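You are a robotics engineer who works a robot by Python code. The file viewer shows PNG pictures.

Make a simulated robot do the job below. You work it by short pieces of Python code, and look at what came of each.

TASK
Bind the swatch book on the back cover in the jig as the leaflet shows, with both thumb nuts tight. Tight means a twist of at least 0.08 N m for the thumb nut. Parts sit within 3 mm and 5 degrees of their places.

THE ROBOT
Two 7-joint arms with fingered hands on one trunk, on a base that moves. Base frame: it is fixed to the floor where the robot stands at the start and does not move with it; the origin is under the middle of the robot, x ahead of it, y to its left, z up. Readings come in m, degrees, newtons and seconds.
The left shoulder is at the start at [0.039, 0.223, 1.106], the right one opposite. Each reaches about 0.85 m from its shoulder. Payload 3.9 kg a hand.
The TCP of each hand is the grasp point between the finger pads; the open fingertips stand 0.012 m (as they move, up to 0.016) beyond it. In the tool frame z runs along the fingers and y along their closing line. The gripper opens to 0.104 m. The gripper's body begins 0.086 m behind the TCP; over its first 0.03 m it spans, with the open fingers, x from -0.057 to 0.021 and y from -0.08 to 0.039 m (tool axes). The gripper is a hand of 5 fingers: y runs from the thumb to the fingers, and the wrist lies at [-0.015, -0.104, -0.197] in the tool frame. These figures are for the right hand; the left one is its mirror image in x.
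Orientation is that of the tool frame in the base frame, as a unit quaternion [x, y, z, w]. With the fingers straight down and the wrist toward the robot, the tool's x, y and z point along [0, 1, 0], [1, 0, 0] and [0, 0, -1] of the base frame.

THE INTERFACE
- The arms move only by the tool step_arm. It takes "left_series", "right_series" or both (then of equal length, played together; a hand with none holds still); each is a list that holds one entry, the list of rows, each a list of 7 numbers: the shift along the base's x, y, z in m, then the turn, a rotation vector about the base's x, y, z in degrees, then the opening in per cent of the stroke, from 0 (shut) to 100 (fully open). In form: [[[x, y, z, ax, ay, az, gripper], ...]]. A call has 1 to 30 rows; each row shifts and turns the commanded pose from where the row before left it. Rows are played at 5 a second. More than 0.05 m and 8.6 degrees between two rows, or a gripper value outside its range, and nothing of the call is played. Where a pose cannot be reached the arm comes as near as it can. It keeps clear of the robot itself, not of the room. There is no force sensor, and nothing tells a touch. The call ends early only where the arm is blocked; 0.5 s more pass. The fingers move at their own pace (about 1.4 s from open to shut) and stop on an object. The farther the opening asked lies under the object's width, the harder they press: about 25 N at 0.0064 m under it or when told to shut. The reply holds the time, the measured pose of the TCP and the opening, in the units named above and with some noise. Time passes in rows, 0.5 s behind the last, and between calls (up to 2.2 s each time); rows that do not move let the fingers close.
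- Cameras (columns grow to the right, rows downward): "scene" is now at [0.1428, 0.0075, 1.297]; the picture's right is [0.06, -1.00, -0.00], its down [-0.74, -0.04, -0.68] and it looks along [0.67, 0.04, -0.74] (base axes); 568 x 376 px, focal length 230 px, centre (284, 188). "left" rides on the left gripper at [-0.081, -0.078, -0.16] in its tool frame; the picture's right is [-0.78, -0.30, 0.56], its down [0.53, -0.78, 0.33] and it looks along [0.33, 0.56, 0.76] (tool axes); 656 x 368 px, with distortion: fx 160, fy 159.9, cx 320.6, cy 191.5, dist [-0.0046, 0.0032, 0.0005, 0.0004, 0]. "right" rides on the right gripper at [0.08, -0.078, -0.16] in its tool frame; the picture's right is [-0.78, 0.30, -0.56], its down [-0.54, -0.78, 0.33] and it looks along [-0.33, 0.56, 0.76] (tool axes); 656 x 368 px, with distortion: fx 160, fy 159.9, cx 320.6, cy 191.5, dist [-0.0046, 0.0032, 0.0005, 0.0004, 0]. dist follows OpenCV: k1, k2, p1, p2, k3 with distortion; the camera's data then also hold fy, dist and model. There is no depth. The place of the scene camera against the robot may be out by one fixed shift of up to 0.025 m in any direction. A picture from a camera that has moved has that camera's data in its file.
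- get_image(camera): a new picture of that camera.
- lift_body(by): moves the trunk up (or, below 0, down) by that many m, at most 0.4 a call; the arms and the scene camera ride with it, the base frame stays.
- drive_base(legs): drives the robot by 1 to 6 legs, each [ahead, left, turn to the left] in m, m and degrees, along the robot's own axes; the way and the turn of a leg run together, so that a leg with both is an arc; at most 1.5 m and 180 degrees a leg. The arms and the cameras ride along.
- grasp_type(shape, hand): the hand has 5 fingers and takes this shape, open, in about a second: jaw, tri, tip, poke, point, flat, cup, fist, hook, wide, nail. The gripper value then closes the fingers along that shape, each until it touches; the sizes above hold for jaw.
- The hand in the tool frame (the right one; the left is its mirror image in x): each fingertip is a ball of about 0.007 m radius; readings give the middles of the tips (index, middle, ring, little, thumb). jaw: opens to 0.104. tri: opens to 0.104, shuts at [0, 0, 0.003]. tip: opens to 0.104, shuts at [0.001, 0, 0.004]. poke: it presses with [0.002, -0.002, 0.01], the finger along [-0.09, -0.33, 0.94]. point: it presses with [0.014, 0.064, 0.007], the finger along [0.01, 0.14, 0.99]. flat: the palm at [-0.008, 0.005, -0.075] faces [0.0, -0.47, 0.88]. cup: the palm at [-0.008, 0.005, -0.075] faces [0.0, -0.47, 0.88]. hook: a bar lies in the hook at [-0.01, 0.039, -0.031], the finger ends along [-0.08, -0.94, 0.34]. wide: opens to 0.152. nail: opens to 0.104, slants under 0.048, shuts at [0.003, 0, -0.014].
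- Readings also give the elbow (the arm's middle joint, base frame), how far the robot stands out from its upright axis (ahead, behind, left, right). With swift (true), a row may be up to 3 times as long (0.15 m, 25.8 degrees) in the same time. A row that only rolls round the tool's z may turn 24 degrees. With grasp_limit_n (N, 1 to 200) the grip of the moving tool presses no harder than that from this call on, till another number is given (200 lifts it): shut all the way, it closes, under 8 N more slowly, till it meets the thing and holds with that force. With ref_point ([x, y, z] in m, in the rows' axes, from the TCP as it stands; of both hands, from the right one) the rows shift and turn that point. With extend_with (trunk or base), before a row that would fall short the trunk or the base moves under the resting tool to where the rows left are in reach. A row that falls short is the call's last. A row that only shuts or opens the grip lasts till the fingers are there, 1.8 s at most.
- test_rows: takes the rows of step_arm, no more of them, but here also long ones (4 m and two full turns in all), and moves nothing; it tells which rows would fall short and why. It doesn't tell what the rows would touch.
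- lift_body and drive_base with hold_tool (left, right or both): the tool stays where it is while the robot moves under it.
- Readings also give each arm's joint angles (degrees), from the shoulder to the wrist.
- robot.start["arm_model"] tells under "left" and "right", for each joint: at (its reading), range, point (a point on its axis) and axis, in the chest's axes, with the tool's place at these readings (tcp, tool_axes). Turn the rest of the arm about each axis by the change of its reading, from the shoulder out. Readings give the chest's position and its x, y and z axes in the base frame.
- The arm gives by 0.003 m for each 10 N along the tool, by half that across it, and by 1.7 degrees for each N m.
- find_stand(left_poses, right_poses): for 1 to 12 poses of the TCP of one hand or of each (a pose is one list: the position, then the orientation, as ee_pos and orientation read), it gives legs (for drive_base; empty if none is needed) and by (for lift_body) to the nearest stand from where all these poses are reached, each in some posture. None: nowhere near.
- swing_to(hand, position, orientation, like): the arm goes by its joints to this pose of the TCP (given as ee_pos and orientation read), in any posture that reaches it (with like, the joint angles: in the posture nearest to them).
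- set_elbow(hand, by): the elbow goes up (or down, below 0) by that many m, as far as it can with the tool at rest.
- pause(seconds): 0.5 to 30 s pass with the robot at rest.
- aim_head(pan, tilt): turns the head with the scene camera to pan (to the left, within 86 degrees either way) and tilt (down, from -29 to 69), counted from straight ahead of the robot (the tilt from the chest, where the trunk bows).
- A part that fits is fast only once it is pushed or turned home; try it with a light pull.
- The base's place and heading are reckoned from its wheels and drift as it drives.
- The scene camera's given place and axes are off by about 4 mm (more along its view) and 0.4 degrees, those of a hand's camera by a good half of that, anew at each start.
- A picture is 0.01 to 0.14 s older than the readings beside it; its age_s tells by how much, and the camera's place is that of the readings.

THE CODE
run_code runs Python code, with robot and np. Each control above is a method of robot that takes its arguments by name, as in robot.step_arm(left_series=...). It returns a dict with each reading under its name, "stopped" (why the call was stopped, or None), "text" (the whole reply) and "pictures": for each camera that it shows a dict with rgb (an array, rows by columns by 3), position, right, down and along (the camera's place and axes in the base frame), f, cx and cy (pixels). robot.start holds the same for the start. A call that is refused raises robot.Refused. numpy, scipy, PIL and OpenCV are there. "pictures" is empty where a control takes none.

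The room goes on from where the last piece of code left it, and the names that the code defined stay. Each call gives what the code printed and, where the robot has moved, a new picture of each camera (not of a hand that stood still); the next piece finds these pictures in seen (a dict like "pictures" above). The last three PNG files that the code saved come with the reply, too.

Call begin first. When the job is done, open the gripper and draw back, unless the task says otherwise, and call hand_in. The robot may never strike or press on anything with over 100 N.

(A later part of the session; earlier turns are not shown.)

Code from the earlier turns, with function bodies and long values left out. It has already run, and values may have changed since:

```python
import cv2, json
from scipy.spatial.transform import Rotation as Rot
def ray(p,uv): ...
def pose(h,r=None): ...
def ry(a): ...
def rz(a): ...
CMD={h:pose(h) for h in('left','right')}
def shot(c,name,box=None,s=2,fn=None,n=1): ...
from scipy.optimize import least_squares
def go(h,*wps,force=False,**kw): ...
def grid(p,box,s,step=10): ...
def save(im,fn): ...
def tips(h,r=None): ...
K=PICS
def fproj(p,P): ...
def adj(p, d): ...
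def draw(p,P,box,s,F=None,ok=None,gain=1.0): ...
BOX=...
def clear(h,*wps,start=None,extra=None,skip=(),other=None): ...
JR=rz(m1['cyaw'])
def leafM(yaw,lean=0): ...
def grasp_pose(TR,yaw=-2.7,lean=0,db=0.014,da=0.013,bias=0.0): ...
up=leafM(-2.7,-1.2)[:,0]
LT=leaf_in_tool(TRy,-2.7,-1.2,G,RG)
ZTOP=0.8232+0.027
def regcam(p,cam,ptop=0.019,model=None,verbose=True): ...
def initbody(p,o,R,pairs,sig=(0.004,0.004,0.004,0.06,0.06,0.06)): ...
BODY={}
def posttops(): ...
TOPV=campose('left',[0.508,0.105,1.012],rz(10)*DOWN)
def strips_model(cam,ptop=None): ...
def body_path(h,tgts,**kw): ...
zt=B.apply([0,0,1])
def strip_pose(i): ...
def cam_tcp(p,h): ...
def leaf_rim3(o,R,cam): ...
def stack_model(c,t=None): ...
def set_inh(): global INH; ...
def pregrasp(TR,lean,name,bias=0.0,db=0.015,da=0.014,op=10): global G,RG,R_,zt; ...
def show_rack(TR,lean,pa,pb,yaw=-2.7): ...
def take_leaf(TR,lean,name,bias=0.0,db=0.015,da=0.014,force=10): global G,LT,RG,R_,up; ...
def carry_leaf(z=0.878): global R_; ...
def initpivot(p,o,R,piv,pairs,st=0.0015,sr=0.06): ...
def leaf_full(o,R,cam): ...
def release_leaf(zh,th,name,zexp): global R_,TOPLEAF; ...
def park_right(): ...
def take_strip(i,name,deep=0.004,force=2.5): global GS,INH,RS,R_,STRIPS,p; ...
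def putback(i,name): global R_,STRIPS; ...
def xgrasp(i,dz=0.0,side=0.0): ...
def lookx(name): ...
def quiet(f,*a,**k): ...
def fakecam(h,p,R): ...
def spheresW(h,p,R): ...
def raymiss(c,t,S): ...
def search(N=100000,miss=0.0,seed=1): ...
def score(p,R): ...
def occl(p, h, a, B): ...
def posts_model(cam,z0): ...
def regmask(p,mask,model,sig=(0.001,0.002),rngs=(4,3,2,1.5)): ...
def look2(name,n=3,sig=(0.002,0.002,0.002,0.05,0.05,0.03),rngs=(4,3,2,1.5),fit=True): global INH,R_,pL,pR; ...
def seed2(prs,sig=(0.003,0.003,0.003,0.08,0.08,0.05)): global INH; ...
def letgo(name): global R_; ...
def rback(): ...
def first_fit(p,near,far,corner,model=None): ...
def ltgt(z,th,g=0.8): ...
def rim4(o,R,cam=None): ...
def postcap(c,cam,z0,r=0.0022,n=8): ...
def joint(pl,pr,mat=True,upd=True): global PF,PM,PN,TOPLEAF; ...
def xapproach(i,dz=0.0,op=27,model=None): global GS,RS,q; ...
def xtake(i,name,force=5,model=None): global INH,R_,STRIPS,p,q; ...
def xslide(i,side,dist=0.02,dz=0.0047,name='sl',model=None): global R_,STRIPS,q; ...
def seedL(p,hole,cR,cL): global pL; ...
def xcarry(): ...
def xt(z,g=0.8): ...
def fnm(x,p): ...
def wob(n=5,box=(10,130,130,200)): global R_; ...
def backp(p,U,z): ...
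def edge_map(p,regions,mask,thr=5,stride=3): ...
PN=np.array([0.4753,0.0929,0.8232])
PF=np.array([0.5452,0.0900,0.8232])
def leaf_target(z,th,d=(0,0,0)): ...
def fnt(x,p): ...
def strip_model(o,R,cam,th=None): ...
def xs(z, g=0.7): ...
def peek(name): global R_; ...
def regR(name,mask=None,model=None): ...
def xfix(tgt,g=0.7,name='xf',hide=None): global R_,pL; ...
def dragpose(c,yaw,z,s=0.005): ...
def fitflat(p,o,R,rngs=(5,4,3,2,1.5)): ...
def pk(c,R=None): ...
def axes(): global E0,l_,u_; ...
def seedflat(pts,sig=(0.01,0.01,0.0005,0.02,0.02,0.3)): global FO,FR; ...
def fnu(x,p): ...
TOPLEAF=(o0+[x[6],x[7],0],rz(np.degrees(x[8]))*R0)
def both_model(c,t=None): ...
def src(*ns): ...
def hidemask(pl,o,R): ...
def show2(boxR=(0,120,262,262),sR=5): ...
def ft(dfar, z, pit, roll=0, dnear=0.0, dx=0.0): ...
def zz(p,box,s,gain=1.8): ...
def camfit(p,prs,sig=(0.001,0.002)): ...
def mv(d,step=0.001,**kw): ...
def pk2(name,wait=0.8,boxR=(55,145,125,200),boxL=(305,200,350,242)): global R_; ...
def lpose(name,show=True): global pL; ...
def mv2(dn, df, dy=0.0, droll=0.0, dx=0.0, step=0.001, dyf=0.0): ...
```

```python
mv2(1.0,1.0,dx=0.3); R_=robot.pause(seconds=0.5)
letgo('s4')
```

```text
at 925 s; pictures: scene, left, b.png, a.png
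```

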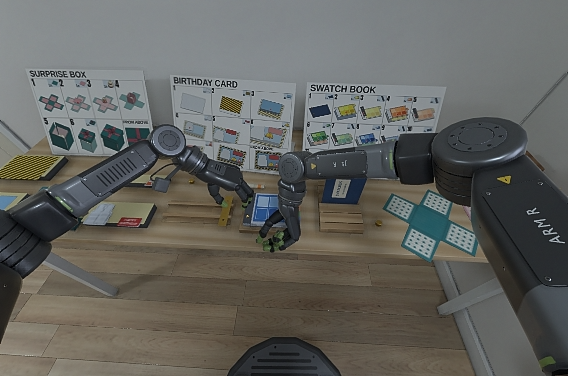

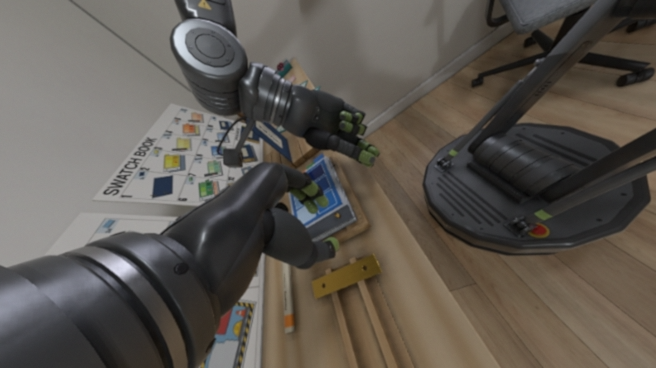

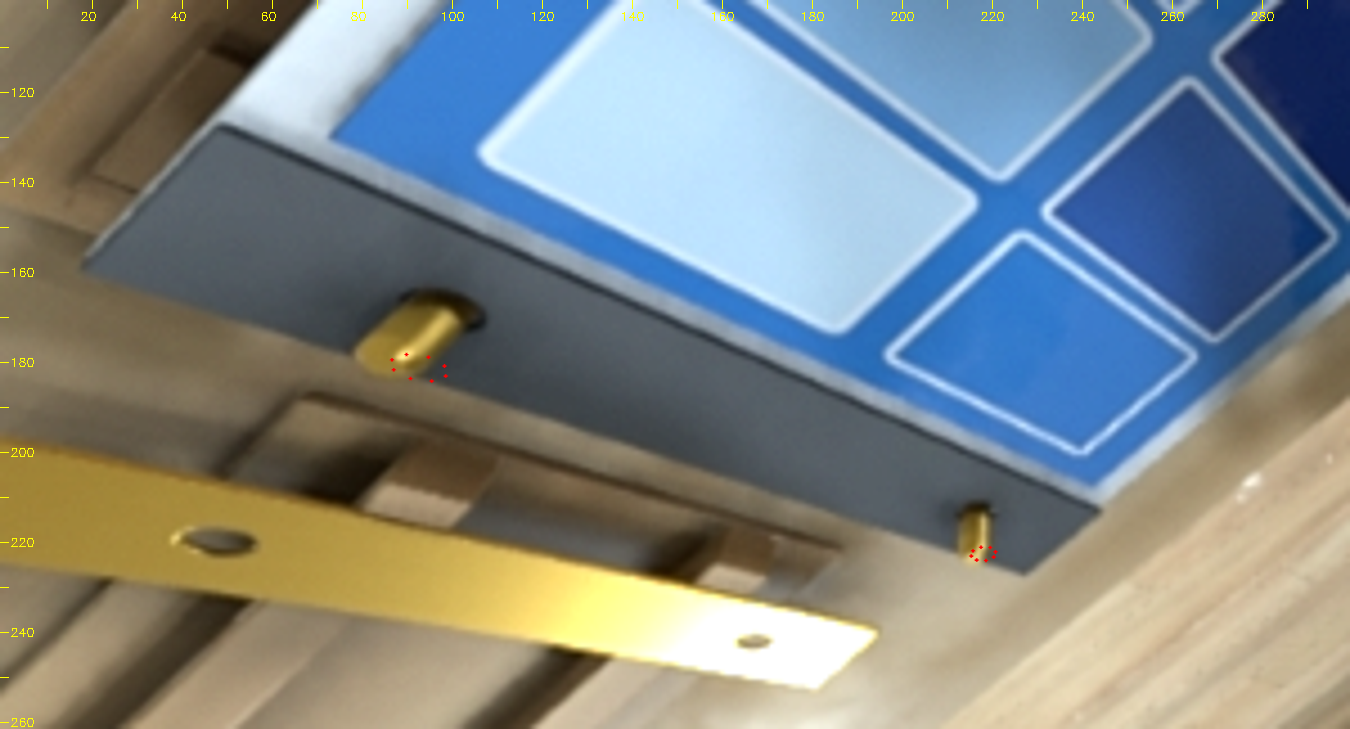

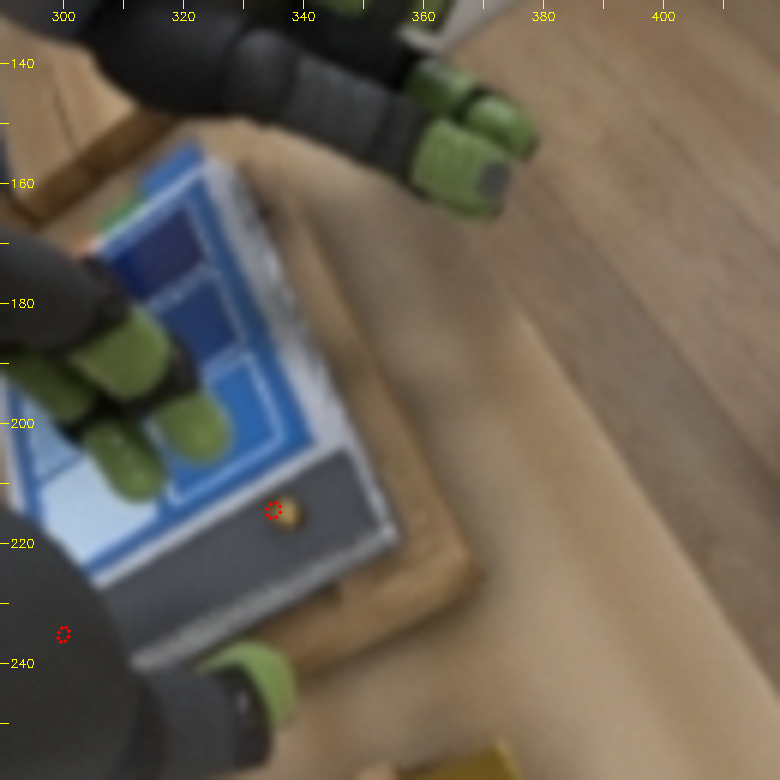

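```python
rback()
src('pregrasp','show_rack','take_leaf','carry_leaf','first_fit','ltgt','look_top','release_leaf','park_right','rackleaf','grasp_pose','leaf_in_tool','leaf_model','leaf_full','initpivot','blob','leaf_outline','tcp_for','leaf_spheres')
print(TOPV,CMD['left'])
```

```text
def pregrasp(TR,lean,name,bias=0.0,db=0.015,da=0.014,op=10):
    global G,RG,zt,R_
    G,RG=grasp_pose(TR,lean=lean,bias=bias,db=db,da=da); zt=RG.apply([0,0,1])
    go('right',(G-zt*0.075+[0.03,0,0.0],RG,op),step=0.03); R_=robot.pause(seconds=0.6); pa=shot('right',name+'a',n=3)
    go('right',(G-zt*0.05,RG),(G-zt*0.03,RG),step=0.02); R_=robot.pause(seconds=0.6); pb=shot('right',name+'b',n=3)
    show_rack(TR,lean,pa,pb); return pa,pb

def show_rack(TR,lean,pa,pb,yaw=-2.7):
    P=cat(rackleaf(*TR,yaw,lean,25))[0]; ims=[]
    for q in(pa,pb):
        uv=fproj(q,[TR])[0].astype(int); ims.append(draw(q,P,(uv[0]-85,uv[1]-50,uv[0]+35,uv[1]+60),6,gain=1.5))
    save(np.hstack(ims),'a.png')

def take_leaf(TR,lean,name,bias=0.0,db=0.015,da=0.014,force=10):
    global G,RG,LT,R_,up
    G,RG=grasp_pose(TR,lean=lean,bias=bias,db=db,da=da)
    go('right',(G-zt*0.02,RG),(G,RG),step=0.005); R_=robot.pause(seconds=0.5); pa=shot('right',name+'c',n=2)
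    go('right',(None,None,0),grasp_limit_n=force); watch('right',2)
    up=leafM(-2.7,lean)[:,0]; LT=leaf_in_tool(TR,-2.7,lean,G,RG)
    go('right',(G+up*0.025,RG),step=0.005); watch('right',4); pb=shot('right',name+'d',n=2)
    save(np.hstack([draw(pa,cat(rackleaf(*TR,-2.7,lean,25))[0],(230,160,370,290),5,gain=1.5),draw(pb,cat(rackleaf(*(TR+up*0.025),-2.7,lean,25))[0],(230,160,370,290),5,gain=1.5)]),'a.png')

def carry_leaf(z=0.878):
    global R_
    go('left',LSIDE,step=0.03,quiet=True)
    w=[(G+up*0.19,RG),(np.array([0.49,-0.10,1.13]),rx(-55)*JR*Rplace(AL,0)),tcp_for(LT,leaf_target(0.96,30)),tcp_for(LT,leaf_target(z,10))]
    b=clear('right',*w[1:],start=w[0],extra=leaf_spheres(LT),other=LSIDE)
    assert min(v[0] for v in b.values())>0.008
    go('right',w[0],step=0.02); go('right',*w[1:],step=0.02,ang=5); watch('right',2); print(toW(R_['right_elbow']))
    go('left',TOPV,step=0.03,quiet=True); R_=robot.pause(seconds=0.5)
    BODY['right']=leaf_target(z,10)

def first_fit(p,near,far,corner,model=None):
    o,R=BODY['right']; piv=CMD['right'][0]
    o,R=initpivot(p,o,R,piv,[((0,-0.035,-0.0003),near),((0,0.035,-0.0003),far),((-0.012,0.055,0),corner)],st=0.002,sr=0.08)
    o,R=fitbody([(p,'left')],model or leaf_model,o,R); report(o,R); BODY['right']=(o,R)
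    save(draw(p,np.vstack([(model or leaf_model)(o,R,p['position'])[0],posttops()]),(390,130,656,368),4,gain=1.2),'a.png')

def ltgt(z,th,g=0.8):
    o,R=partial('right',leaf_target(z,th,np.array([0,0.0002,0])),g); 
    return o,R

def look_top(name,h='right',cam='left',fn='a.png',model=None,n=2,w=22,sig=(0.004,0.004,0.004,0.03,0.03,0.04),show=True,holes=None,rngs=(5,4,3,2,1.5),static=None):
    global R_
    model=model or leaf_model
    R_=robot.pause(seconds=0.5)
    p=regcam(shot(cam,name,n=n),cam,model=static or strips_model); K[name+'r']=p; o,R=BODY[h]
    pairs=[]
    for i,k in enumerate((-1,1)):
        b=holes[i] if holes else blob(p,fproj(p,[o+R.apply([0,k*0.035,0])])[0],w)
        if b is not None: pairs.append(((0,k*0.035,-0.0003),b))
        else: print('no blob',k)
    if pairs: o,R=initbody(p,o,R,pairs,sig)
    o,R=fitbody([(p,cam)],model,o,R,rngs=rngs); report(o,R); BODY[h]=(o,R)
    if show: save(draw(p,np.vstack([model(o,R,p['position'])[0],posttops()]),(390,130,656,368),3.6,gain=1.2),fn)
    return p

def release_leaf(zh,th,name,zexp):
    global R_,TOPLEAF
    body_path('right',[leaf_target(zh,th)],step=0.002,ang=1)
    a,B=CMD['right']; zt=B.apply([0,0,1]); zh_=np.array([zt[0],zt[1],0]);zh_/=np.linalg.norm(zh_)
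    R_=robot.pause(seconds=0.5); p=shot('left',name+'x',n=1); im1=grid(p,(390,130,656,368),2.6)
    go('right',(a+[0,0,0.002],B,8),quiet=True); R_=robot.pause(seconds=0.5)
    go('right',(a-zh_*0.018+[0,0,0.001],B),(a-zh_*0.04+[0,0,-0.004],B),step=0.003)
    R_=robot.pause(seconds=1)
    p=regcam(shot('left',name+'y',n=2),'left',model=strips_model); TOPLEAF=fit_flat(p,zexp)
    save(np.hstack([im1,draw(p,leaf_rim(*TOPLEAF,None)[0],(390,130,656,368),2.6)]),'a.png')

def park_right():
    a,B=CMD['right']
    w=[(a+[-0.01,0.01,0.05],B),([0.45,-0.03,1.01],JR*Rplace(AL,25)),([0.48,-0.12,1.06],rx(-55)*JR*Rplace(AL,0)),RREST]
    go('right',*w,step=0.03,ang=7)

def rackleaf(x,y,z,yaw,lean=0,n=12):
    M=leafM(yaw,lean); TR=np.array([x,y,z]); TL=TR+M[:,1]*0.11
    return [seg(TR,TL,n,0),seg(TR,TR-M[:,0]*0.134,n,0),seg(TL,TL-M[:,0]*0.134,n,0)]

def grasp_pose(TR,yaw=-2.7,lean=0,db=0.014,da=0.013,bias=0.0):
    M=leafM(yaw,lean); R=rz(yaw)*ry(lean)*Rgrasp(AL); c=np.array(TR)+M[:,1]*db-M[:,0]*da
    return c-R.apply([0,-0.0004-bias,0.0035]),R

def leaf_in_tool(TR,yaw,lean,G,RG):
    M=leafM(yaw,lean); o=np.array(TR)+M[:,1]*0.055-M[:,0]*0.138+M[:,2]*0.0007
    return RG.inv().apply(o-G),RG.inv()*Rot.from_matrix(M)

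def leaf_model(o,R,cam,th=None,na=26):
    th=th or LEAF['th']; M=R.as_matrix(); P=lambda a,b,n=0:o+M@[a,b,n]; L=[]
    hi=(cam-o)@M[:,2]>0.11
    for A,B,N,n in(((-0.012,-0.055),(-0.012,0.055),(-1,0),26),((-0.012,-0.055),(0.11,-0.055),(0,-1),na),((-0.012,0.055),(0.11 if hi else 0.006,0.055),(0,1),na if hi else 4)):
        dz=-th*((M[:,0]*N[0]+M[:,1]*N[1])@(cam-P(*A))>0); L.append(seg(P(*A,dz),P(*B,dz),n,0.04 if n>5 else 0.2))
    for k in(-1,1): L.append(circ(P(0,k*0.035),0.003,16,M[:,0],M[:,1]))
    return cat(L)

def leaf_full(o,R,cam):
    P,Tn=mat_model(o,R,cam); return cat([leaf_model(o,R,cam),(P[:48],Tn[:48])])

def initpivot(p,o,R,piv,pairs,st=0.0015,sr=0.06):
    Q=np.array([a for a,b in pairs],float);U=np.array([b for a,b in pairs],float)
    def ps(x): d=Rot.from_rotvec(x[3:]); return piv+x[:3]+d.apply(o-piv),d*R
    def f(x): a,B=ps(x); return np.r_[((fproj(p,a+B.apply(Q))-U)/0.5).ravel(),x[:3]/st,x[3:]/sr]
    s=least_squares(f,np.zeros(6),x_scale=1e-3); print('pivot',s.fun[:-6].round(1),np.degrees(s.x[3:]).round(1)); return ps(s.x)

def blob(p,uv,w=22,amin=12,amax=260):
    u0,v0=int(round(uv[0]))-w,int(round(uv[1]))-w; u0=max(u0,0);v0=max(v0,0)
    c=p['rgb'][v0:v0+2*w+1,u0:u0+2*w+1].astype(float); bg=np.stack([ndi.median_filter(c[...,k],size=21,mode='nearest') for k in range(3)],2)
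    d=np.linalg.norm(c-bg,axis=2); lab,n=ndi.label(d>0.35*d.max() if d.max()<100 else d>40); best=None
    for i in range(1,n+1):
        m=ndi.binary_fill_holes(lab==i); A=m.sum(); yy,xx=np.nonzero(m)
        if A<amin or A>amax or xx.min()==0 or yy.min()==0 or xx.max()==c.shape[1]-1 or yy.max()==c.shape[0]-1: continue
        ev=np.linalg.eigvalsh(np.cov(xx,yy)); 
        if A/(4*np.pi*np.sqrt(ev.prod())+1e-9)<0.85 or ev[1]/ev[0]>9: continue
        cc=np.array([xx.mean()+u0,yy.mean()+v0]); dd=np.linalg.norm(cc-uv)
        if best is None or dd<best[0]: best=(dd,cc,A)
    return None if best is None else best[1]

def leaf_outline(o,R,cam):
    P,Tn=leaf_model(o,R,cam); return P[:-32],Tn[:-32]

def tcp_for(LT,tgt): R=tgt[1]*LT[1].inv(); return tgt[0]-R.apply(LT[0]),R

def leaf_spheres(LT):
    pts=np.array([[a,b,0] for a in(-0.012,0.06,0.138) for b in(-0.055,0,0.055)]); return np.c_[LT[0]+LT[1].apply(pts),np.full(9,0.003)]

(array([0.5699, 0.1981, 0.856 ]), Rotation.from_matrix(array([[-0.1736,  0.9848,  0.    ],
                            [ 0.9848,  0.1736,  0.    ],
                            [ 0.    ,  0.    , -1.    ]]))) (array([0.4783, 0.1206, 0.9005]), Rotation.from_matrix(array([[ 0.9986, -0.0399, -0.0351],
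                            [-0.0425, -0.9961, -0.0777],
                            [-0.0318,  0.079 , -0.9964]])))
at 931 s; pictures: scene, right
```

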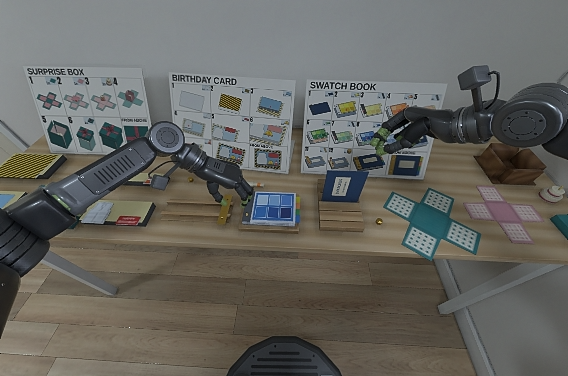

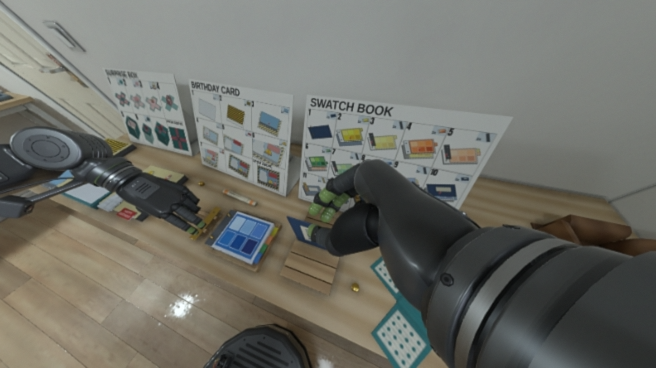

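```python
a,B=CMD['left']
w=[(a+[0.02,0.05,0.02],B,15),(TOPV[0]+[0,0,0.06],TOPV[1]),TOPV]
clear('left',*w,other=CMD['right'])
go('left',*w,step=0.03,ang=7)
R_=robot.pause(seconds=0.6)
s=shot('scene','lf',n=4); save(grid(s,(295,75,455,235),6,20),'b.png')
p=regcam(shot('left','t0',n=3),'left',model=strips_model)
save(draw(p,np.vstack([posttops(),rim4(*TOPLEAF)[0],p['static']]),(330,100,656,368),3.4,gain=1.2),'a.png')
```

```text
clear {'strips': (0.023, 2, 0)}
left [0.5703 0.2001 0.8532] y [ 0.986  0.167 -0.   ] z [-0.001  0.004 -1.   ] op 0.0167 tri [62.3, 41.0, -73.1, 92.7, 35.0, -70.1, 65.0]
   err mm [ 0.4  2.  -2.8] deg [ 0.3  0.1 -0.4]
cam [-0.3  0.4  0.2 -0.3 -0.2  0.7] n 49 med 0.21
at 936 s; pictures: scene, left, b.png, a.png
```

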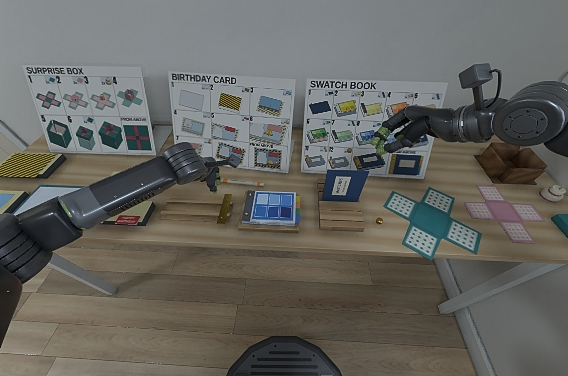

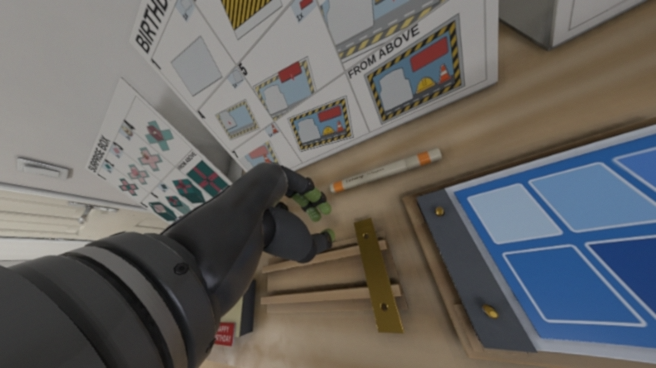

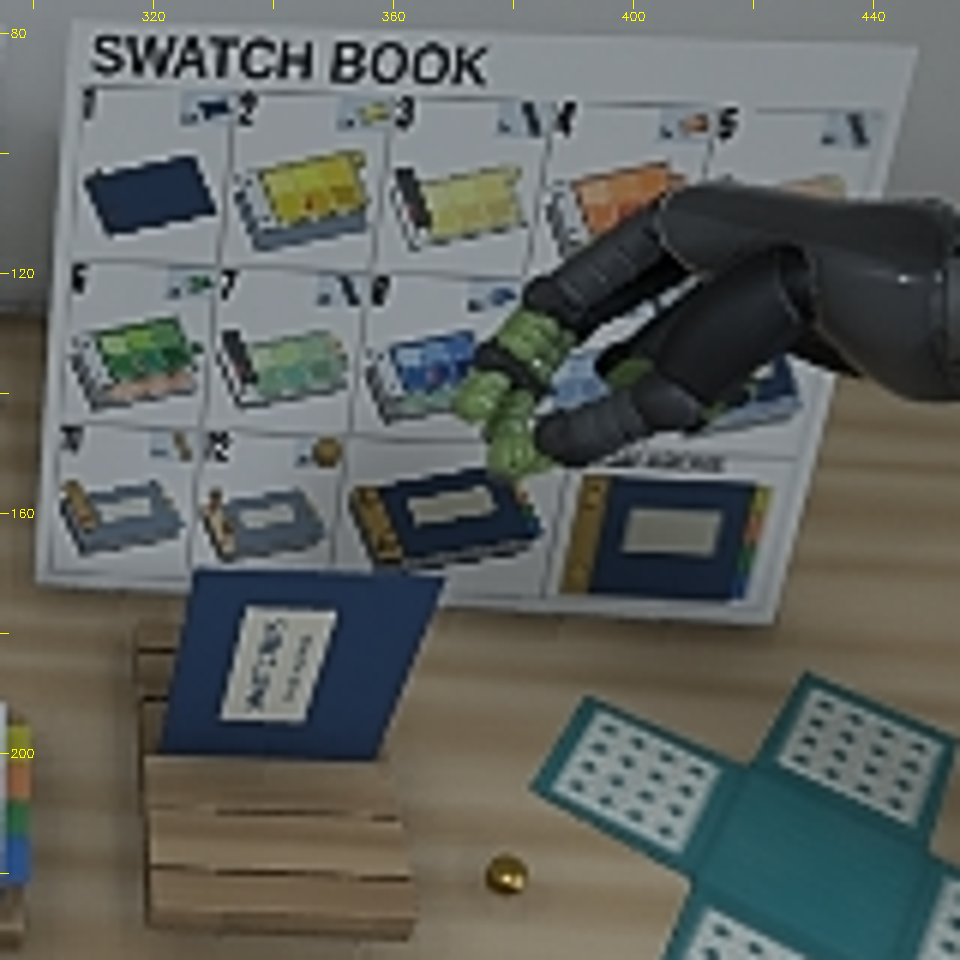

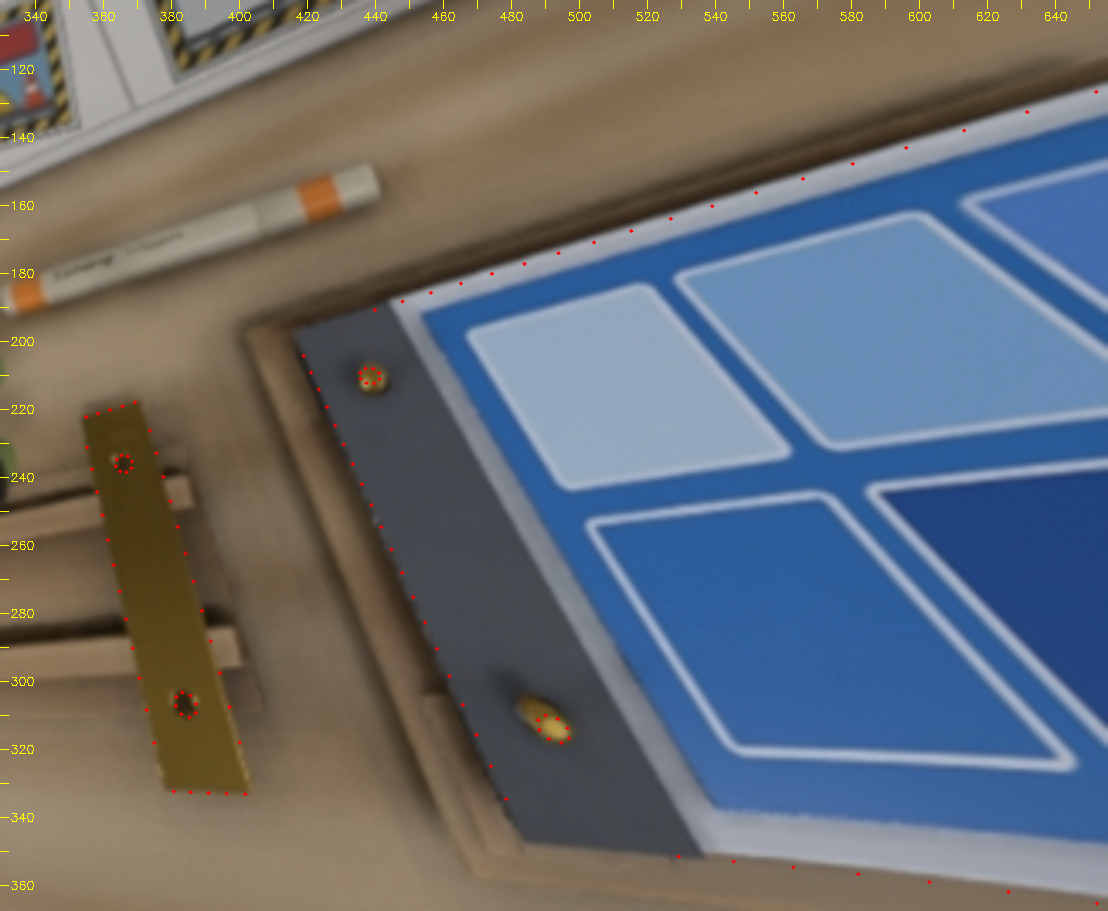

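```python
save(np.hstack([zz(K['t0'],(425,197,453,225),20,1.5),zz(K['t0'],(476,296,504,324),20,1.5)]),'a.png')
print(fproj(p,[[PN[0],PN[1],ZTOP],[PN[0],PN[1],0.839],[PF[0],PF[1],ZTOP],[PF[0],PF[1],0.839]]),p['position'])
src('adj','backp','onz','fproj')
```

```text
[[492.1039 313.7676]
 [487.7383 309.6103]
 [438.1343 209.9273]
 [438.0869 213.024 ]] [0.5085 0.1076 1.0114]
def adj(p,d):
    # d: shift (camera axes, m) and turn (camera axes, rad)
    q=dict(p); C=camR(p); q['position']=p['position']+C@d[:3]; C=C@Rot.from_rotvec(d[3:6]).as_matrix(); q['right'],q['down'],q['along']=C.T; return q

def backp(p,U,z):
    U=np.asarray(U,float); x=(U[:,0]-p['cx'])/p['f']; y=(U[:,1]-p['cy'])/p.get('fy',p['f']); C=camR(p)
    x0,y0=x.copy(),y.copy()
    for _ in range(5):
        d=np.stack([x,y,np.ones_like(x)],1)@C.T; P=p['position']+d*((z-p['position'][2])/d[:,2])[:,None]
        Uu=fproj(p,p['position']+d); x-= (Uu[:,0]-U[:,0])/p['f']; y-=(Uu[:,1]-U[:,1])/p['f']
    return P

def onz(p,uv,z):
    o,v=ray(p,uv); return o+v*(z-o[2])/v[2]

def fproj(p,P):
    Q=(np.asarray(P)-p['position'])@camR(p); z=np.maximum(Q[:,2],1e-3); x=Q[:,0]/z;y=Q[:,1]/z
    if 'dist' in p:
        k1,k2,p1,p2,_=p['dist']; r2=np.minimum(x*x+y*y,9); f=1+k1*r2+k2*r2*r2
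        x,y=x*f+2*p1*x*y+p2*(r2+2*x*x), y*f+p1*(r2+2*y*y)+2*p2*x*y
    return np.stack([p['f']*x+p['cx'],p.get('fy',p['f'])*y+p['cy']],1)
at 936 s; pictures: a.png
```

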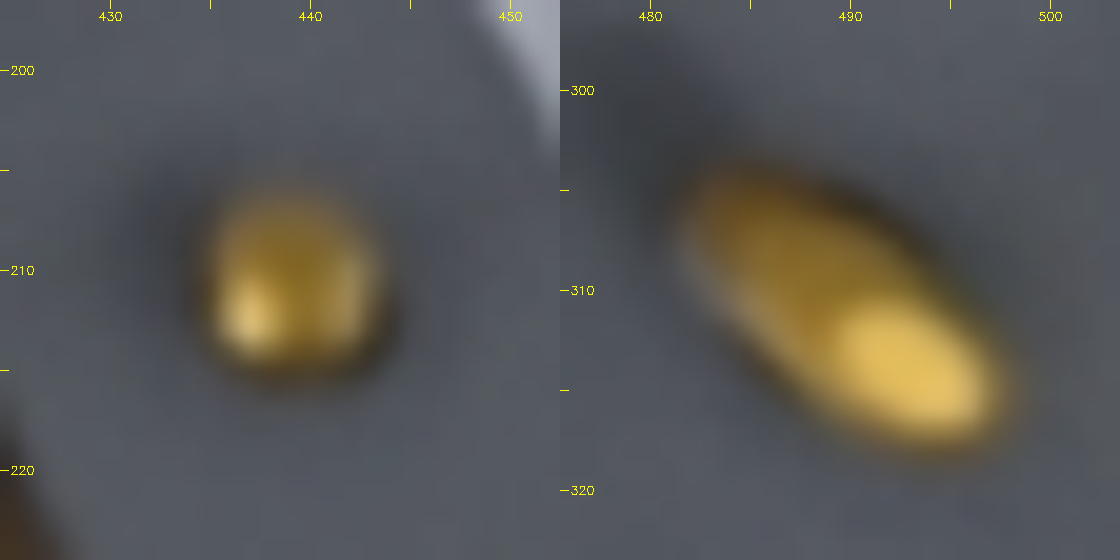

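```python
ZTIP=ZTOP+0.0007
o0,R0=strip_pose(0); hb=[o0+R0.apply([0,k*0.035,0]) for k in(-1,1)]
pref=camfit(p,[((PN[0],PN[1],ZTIP),(493.2,313.9)),((PF[0],PF[1],ZTIP),(439.3,208.8))]+[(h_,fproj(p,[h_])[0]) for h_ in hb])
def gray(p): 
    g=cv2.cvtColor(p['rgb'],cv2.COLOR_RGB2GRAY).astype(np.float32); g=np.log(g+10); g=g-cv2.GaussianBlur(g,(0,0),8); return np.clip(g*150+128,0,255).astype(np.uint8)
def mkref(p,polys,zs):
    g=gray(p); U=[];P=[]
    for poly,z in zip(polys,zs):
        m=np.zeros(g.shape,np.uint8); cv2.fillPoly(m,[np.array(poly,np.int32)],255)
        f=cv2.goodFeaturesToTrack(g,40,0.08,6,mask=m,blockSize=5)
        if f is None: continue
        f=f[:,0]
        if z=='leaflet':
            Q=[]
            for u in f:
                o,v=ray(p,u); t=(0.66+0.55*(o[2]-0.8)-o[0])/(v[0]-0.55*v[2]); Q.append(o+v*t)
            Q=np.array(Q)
        else: Q=backp(p,f,z)
        U.append(f);P.append(Q)
    return dict(g=g,U=np.vstack(U),P=np.vstack(P),p=p)
def track(ref,p,sig=(0.0015,0.003),excl=None):
    g=gray(p); U0=ref['U'].astype(np.float32); U1=fproj(p,ref['P']).astype(np.float32)
    U1,st,_=cv2.calcOpticalFlowPyrLK(ref['g'],g,U0[:,None],U1[:,None].copy(),winSize=(11,11),maxLevel=1,flags=cv2.OPTFLOW_USE_INITIAL_FLOW,criteria=(3,40,0.005)); U1=U1[:,0]; ok=st[:,0]>0
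    if excl is not None: ok&=excl[np.clip(U1[:,1].astype(int),0,367),np.clip(U1[:,0].astype(int),0,655)]==0
    off=ref['U']-fproj(ref['p'],ref['P'])
    f=lambda x:np.r_[((fproj(adj(p,x),ref['P'][ok])+off[ok]-U1[ok])/0.2).ravel(),x/np.array([sig[0]]*3+[sig[1]]*3)]
    s=least_squares(f,np.zeros(6),x_scale=1e-3,loss='cauchy'); print('track',(s.x*1000).round(1),'n',ok.sum(),'med px',(np.median(np.abs(s.fun[:-6]))*0.2).round(2))
    q=adj(p,s.x); q['static']=ref['P'][ok]; return q
REF=mkref(pref,[[(200,10),(490,10),(490,75),(300,160),(240,150)],[(330,175),(440,140),(450,165),(335,200)],[(345,212),(392,212),(412,340),(365,340)],[(500,0),(650,0),(560,60),(500,40)]],['leaflet',0.808,0.8175,0.82])
save(draw(pref,REF['P'],(180,0,656,368),2.4,gain=1.2),'b.png')
TRC=np.array([0.535,-0.238,0.955])
pa,pb=pregrasp(TRC,0.3,'cv')
```

```text
camfit [-0.04  0.54  0.59 -0.27 -0.06 -0.54] [ 0.5  0.1 -1.5  0.9  0.5 -0.4  0.4 -0.8]
right [ 0.5605 -0.2736  0.9993] y [ 0.999 -0.045 -0.004] z [ 0.025  0.635 -0.772] op 0.011 tri [98.0, 65.0, -107.2, 93.0, -70.5, 28.2, -147.9]
   err mm [-3.4 -0.2 -1.8] deg [-0.6 -0.   0.1]
right [ 0.5321 -0.2432  0.9659] y [ 0.999 -0.046 -0.003] z [ 0.027  0.636 -0.771] op 0.011 tri [101.1, 65.3, -116.6, 101.7, -84.7, 19.7, -132.3]
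   err mm [-3.1  1.3 -0.8] deg [-0.5 -0.1  0.1]
at 940 s; pictures: scene, right, b.png, a.png
```

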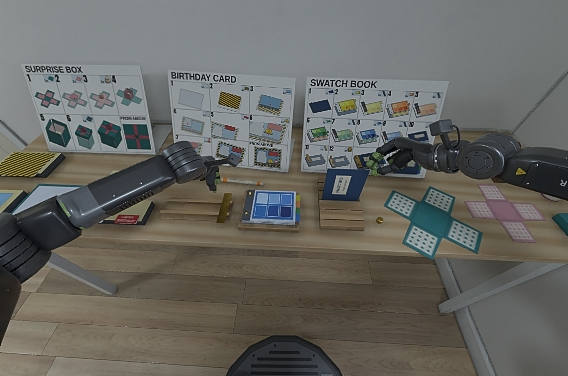

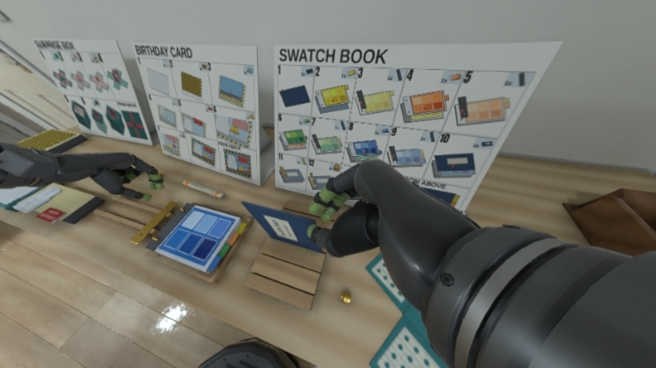

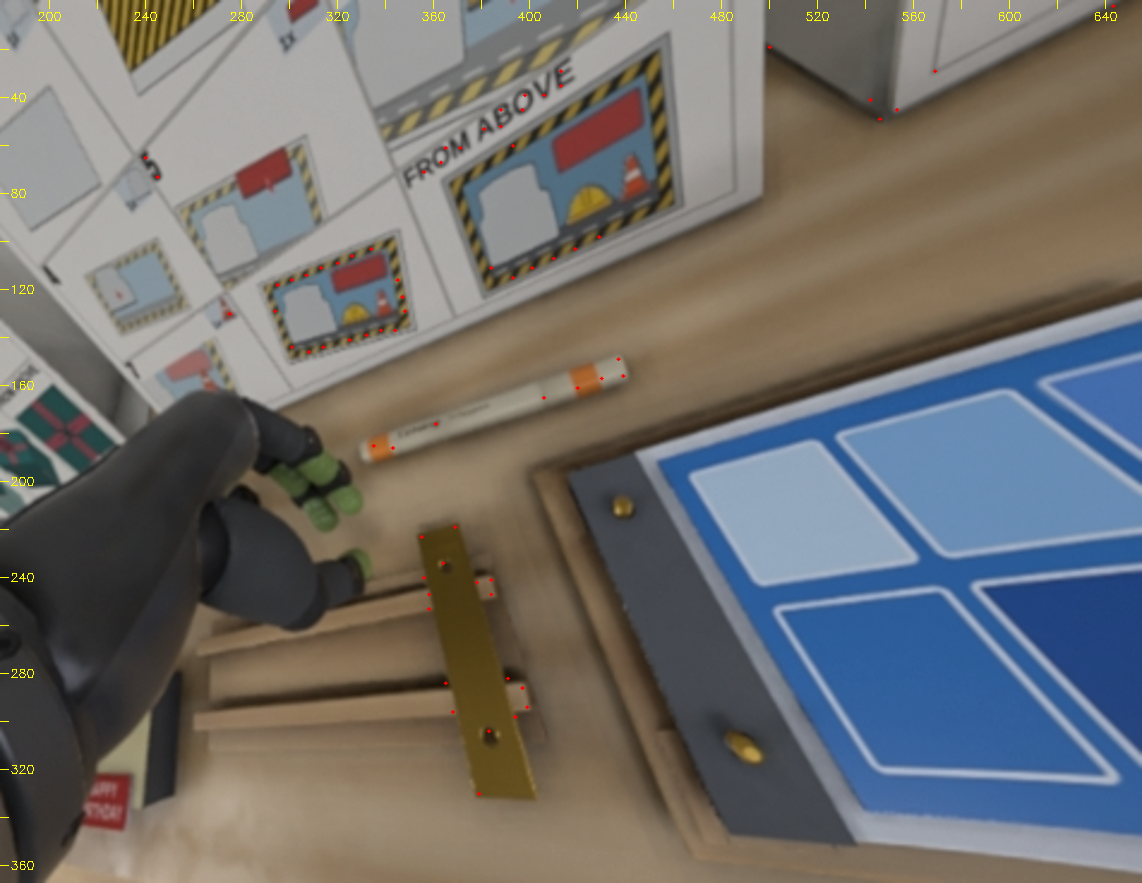

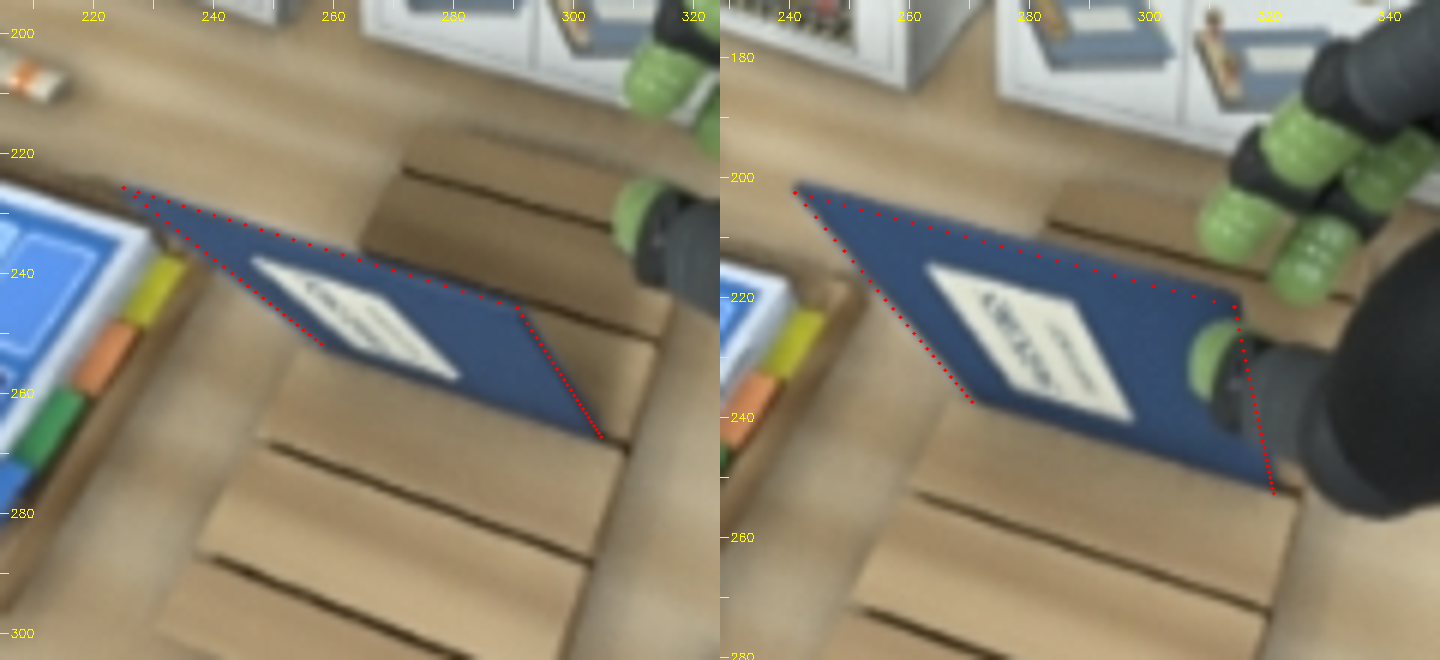

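```python
TRC2=TRC+[0.0033,0,0]
G,RG=grasp_pose(TRC2,lean=0.3,db=0.015,da=0.014); go('right',(G-zt*0.03,RG,12),step=0.005); R_=robot.pause(seconds=0.5)
print(pose('right')[0]-(grasp_pose(TRC+[0.0007,0,0],lean=0.3,db=0.015,da=0.014)[0]-zt*0.03))
take_leaf(TRC2,0.3,'cv',0.0)
```

```text
right [ 0.5346 -0.2428  0.966 ] y [ 0.999 -0.047 -0.001] z [ 0.029  0.637 -0.771] op 0.0125 tri [100.7, 64.9, -116.2, 100.9, -83.7, 19.9, -133.2]
   err mm [-3.9  1.8 -0.7] deg [-0.4 -0.2  0. ]
[-0.0012  0.0012 -0.0011]
right [ 0.5375 -0.2246  0.9418] y [ 0.999 -0.045 -0.001] z [ 0.028  0.634 -0.773] op 0.0126 tri [98.8, 61.7, -118.2, 101.0, -94.0, 15.9, -122.5]
   err mm [-1.7  0.6 -1.9] deg [-0.6 -0.2  0.1]
right [ 0.5376 -0.225   0.9422] y [ 0.999 -0.046 -0.003] z [ 0.027  0.636 -0.771] op 0.0 tri [98.8, 61.7, -118.2, 101.0, -94.0, 16.0, -122.5]
   err mm [-1.6  0.2 -1.5] deg [-0.5 -0.1  0.1]
[ 9.5  6.4  4.1 -8.4  6.7  2.9  0.9 -6.6  3.5] 0.0
[ 9.5  6.4  4.1 -8.4  6.7  2.9  0.9 -6.6  3.5] 0.0
right [ 0.5366 -0.2242  0.9687] y [ 0.999 -0.048 -0.002] z [ 0.029  0.634 -0.773] op 0.0 tri [101.3, 62.8, -116.6, 102.3, -91.5, 19.6, -123.7]
   err mm [-2.8  1.1  0. ] deg [-0.6 -0.1 -0.1]
[ 9.5  6.4  4.1 -8.4  6.7  2.9  0.9 -6.6  3.5] 0.0
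[ 9.5  6.4  4.1 -8.4  6.7  2.9  0.9 -6.6  3.5] 0.0
[ 9.5  6.4  4.1 -8.4  6.7  2.9  0.9 -6.6  3.5] 0.0
[ 9.5  6.4  4.1 -8.4  6.7  2.9  0.9 -6.6  3.5] 0.0
at 948 s; pictures: scene, right, a.png
```

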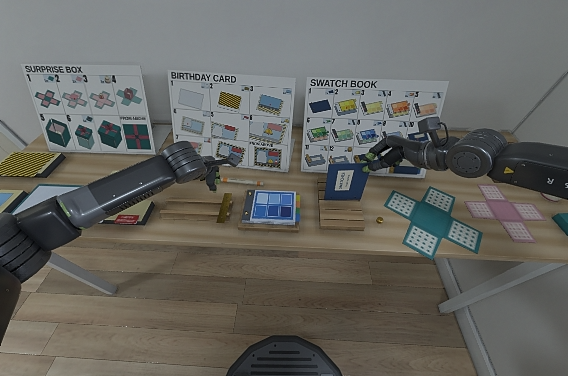

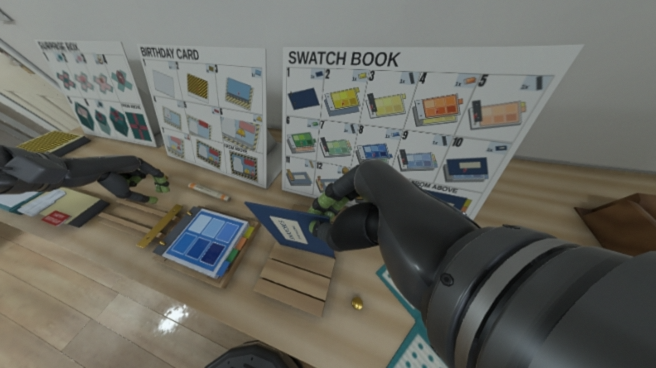

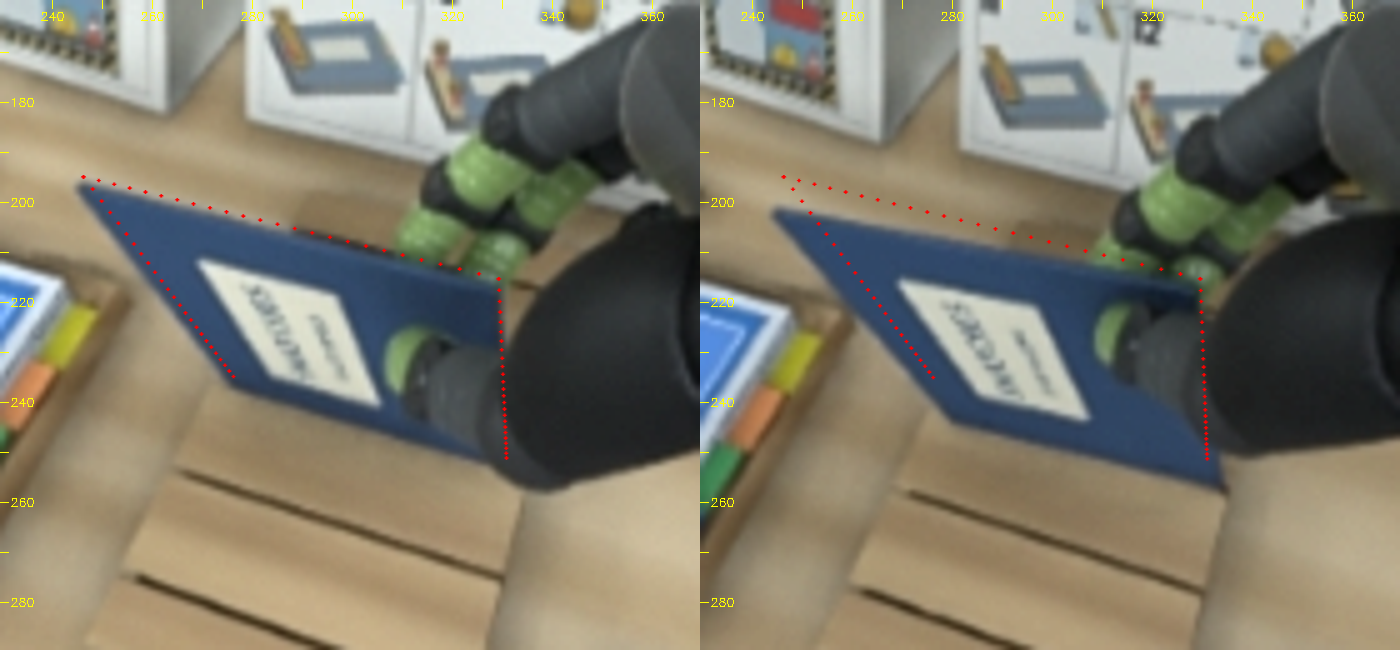

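```python
pc,pd=K['cvc'],K['cvd']
save(np.hstack([zz(pc,(235,185,345,270),6.5,1.5),zz(pd,(235,185,345,270),6.5,1.5)]),'a.png')
s=shot('scene','cvs',n=3); l=shot('left','cvl',n=2); save(grid(s,(305,140,400,240),8,10),'b.png')
```

```text
at 948 s; pictures: a.png, b.png
```

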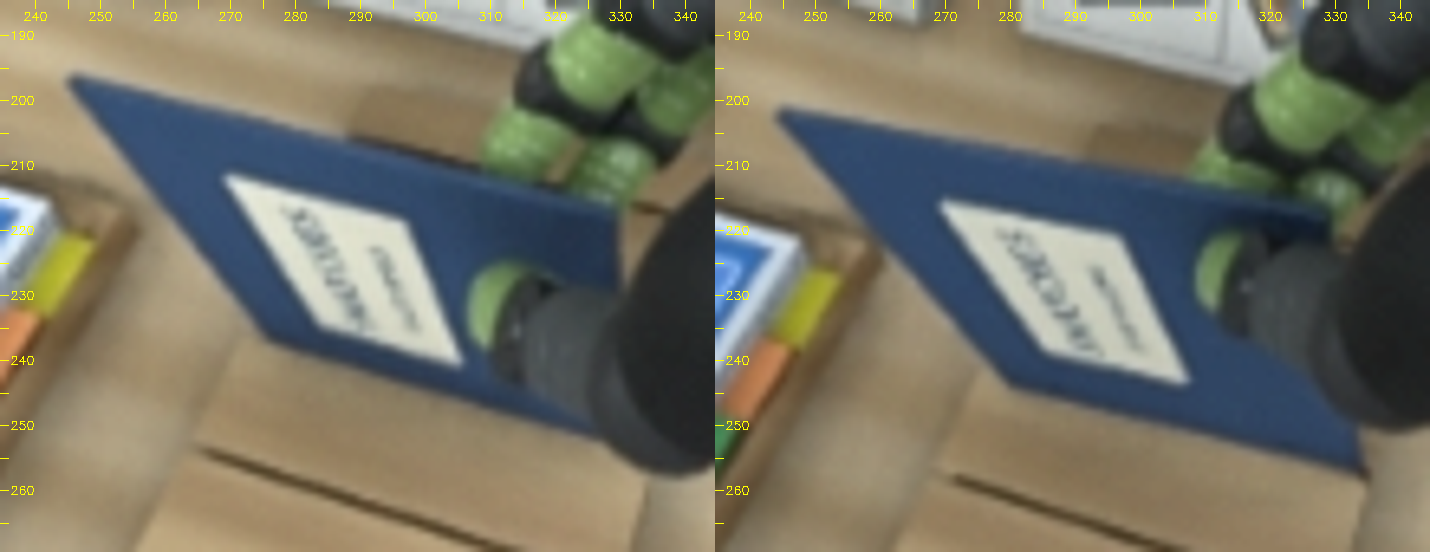

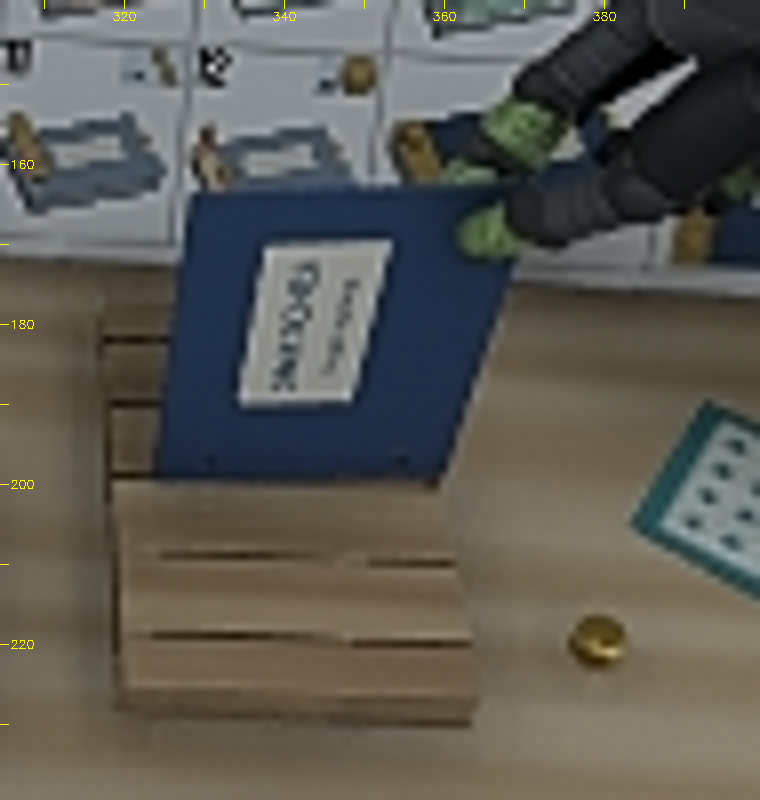

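```python
M0=leafM(-2.7,0.3); oC=TRC+[0.0,0,0]+M0[:,1]*0.055-M0[:,0]*0.138; RC=Rot.from_matrix(M0)
# pose of the label face before the grasp, from the top corners and the slot line
oC,RC=initbody(pc,oC,RC,[((0.138,0.055,0),(244.6,196.7)),((0.138,-0.055,0),(329.6,217.6)),((0.004,0.055,0),(275.7,237.2))],sig=(0.002,0.002,0.001,0.01,0.02,0.01))
def onplane(p,uv,o,R):
    a,v=ray(p,uv); n=R.apply([0,0,1]); return R.inv().apply(a+v*((o-a)@n)/(v@n)-o)
lab_c=[(268.8,211.2),(297.5,218.5),(306,241),(283.7,234.7)]; lab_d=[(269,215.2),(297.3,220.8),(307.7,243.5),(284.8,238.5)]
LAB=np.array([onplane(pc,u,oC,RC) for u in lab_c]); print(LAB*1000)
def inhand(p,o,R,h='right'):
    a,B=cam_tcp(p,h); return B.inv().apply(o-a),B.inv()*R
LT0=inhand(pc,oC,RC); a,B=cam_tcp(pd,'right'); o,R=a+B.apply(LT0[0]),B*LT0[1]
o1,R1=initbody(pd,o,R,[((0.138,0.055,0),(244.0,202.0)),((0.138,-0.055,0),(329.3,218.5))]+list(zip(LAB,lab_d)),sig=(0.01,0.01,0.01,0.1,0.1,0.1))
print('rot in leaf axes',(R.inv()*R1).as_rotvec(degrees=True),'TR shift',(o1+R1.apply([0.138,-0.055,0])-o-R.apply([0.138,-0.055,0]))*1000)
print('bottom corners',o1+R1.apply([[-0.012,0.055,0],[-0.012,-0.055,0]]), 'tips in leaf',R1.inv().apply(tips('right')[[0,1,4]]-o1)*1000)
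print(BOX['rack'])
```

```text
init res [ 0.8  0.4 -0.5  0.  -0.4 -0.6]
[[113.6948  29.7756  -0.    ]
 [114.1091 -12.2794  -0.    ]
 [ 32.6154 -12.2156  -0.    ]
 [ 31.7334  29.8529  -0.    ]]
init res [ 0.2 -0.  -0.1 -0.2 -0.7 -0.   0.5  0.4 -0.2  0.1  0.2 -0.3]
rot in leaf axes [2.2725 0.2026 1.8942] TR shift [-1.0146 -0.1897  0.1755]
bottom corners [[ 0.5328 -0.1337  0.8267]
 [ 0.5323 -0.2437  0.8304]] tips in leaf [[130.0185 -30.4442  -9.2608]
 [119.072  -44.6601  -9.1123]
 [124.6462 -36.7745   3.9447]]
([0.457, -0.243, 0.8], [0.612, -0.122, 0.972])
at 948 s; pictures: none, as the robot has not moved
```

```python
go('right',(G+up*0.065,RG),step=0.01,quiet=True); R_=robot.pause(seconds=2.0); pe=shot('right','cve',n=2)
LT1=inhand(pd,o1,R1); a,B=cam_tcp(pe,'right'); o,R=a+B.apply(LT1[0]),B*LT1[1]
def cover_pts(o,R): return o+R.apply(np.vstack([LAB,[[0.138,0.055,0],[0.138,-0.055,0],[-0.012,0.055,0],[-0.012,-0.055,0],[0,0.035,0],[0,-0.035,0]]]))
save(draw(pe,cover_pts(o,R),(235,185,345,275),9,gain=1.5),'a.png'); print(LT,LT1)
```

```text
(array([-0.0491, -0.0011,  0.1242]), Rotation.from_matrix(array([[ 0.6428,  0.766 ,  0.    ],
                            [ 0.    ,  0.    , -1.    ],
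                            [-0.766 ,  0.6428,  0.    ]]))) (array([-0.0517, -0.0051,  0.1218]), Rotation.from_matrix(array([[ 0.6597,  0.7512, -0.0227],
                            [ 0.0124, -0.041 , -0.9991],
                            [-0.7515,  0.6588, -0.0363]])))
at 952 s; pictures: scene, right, a.png
```

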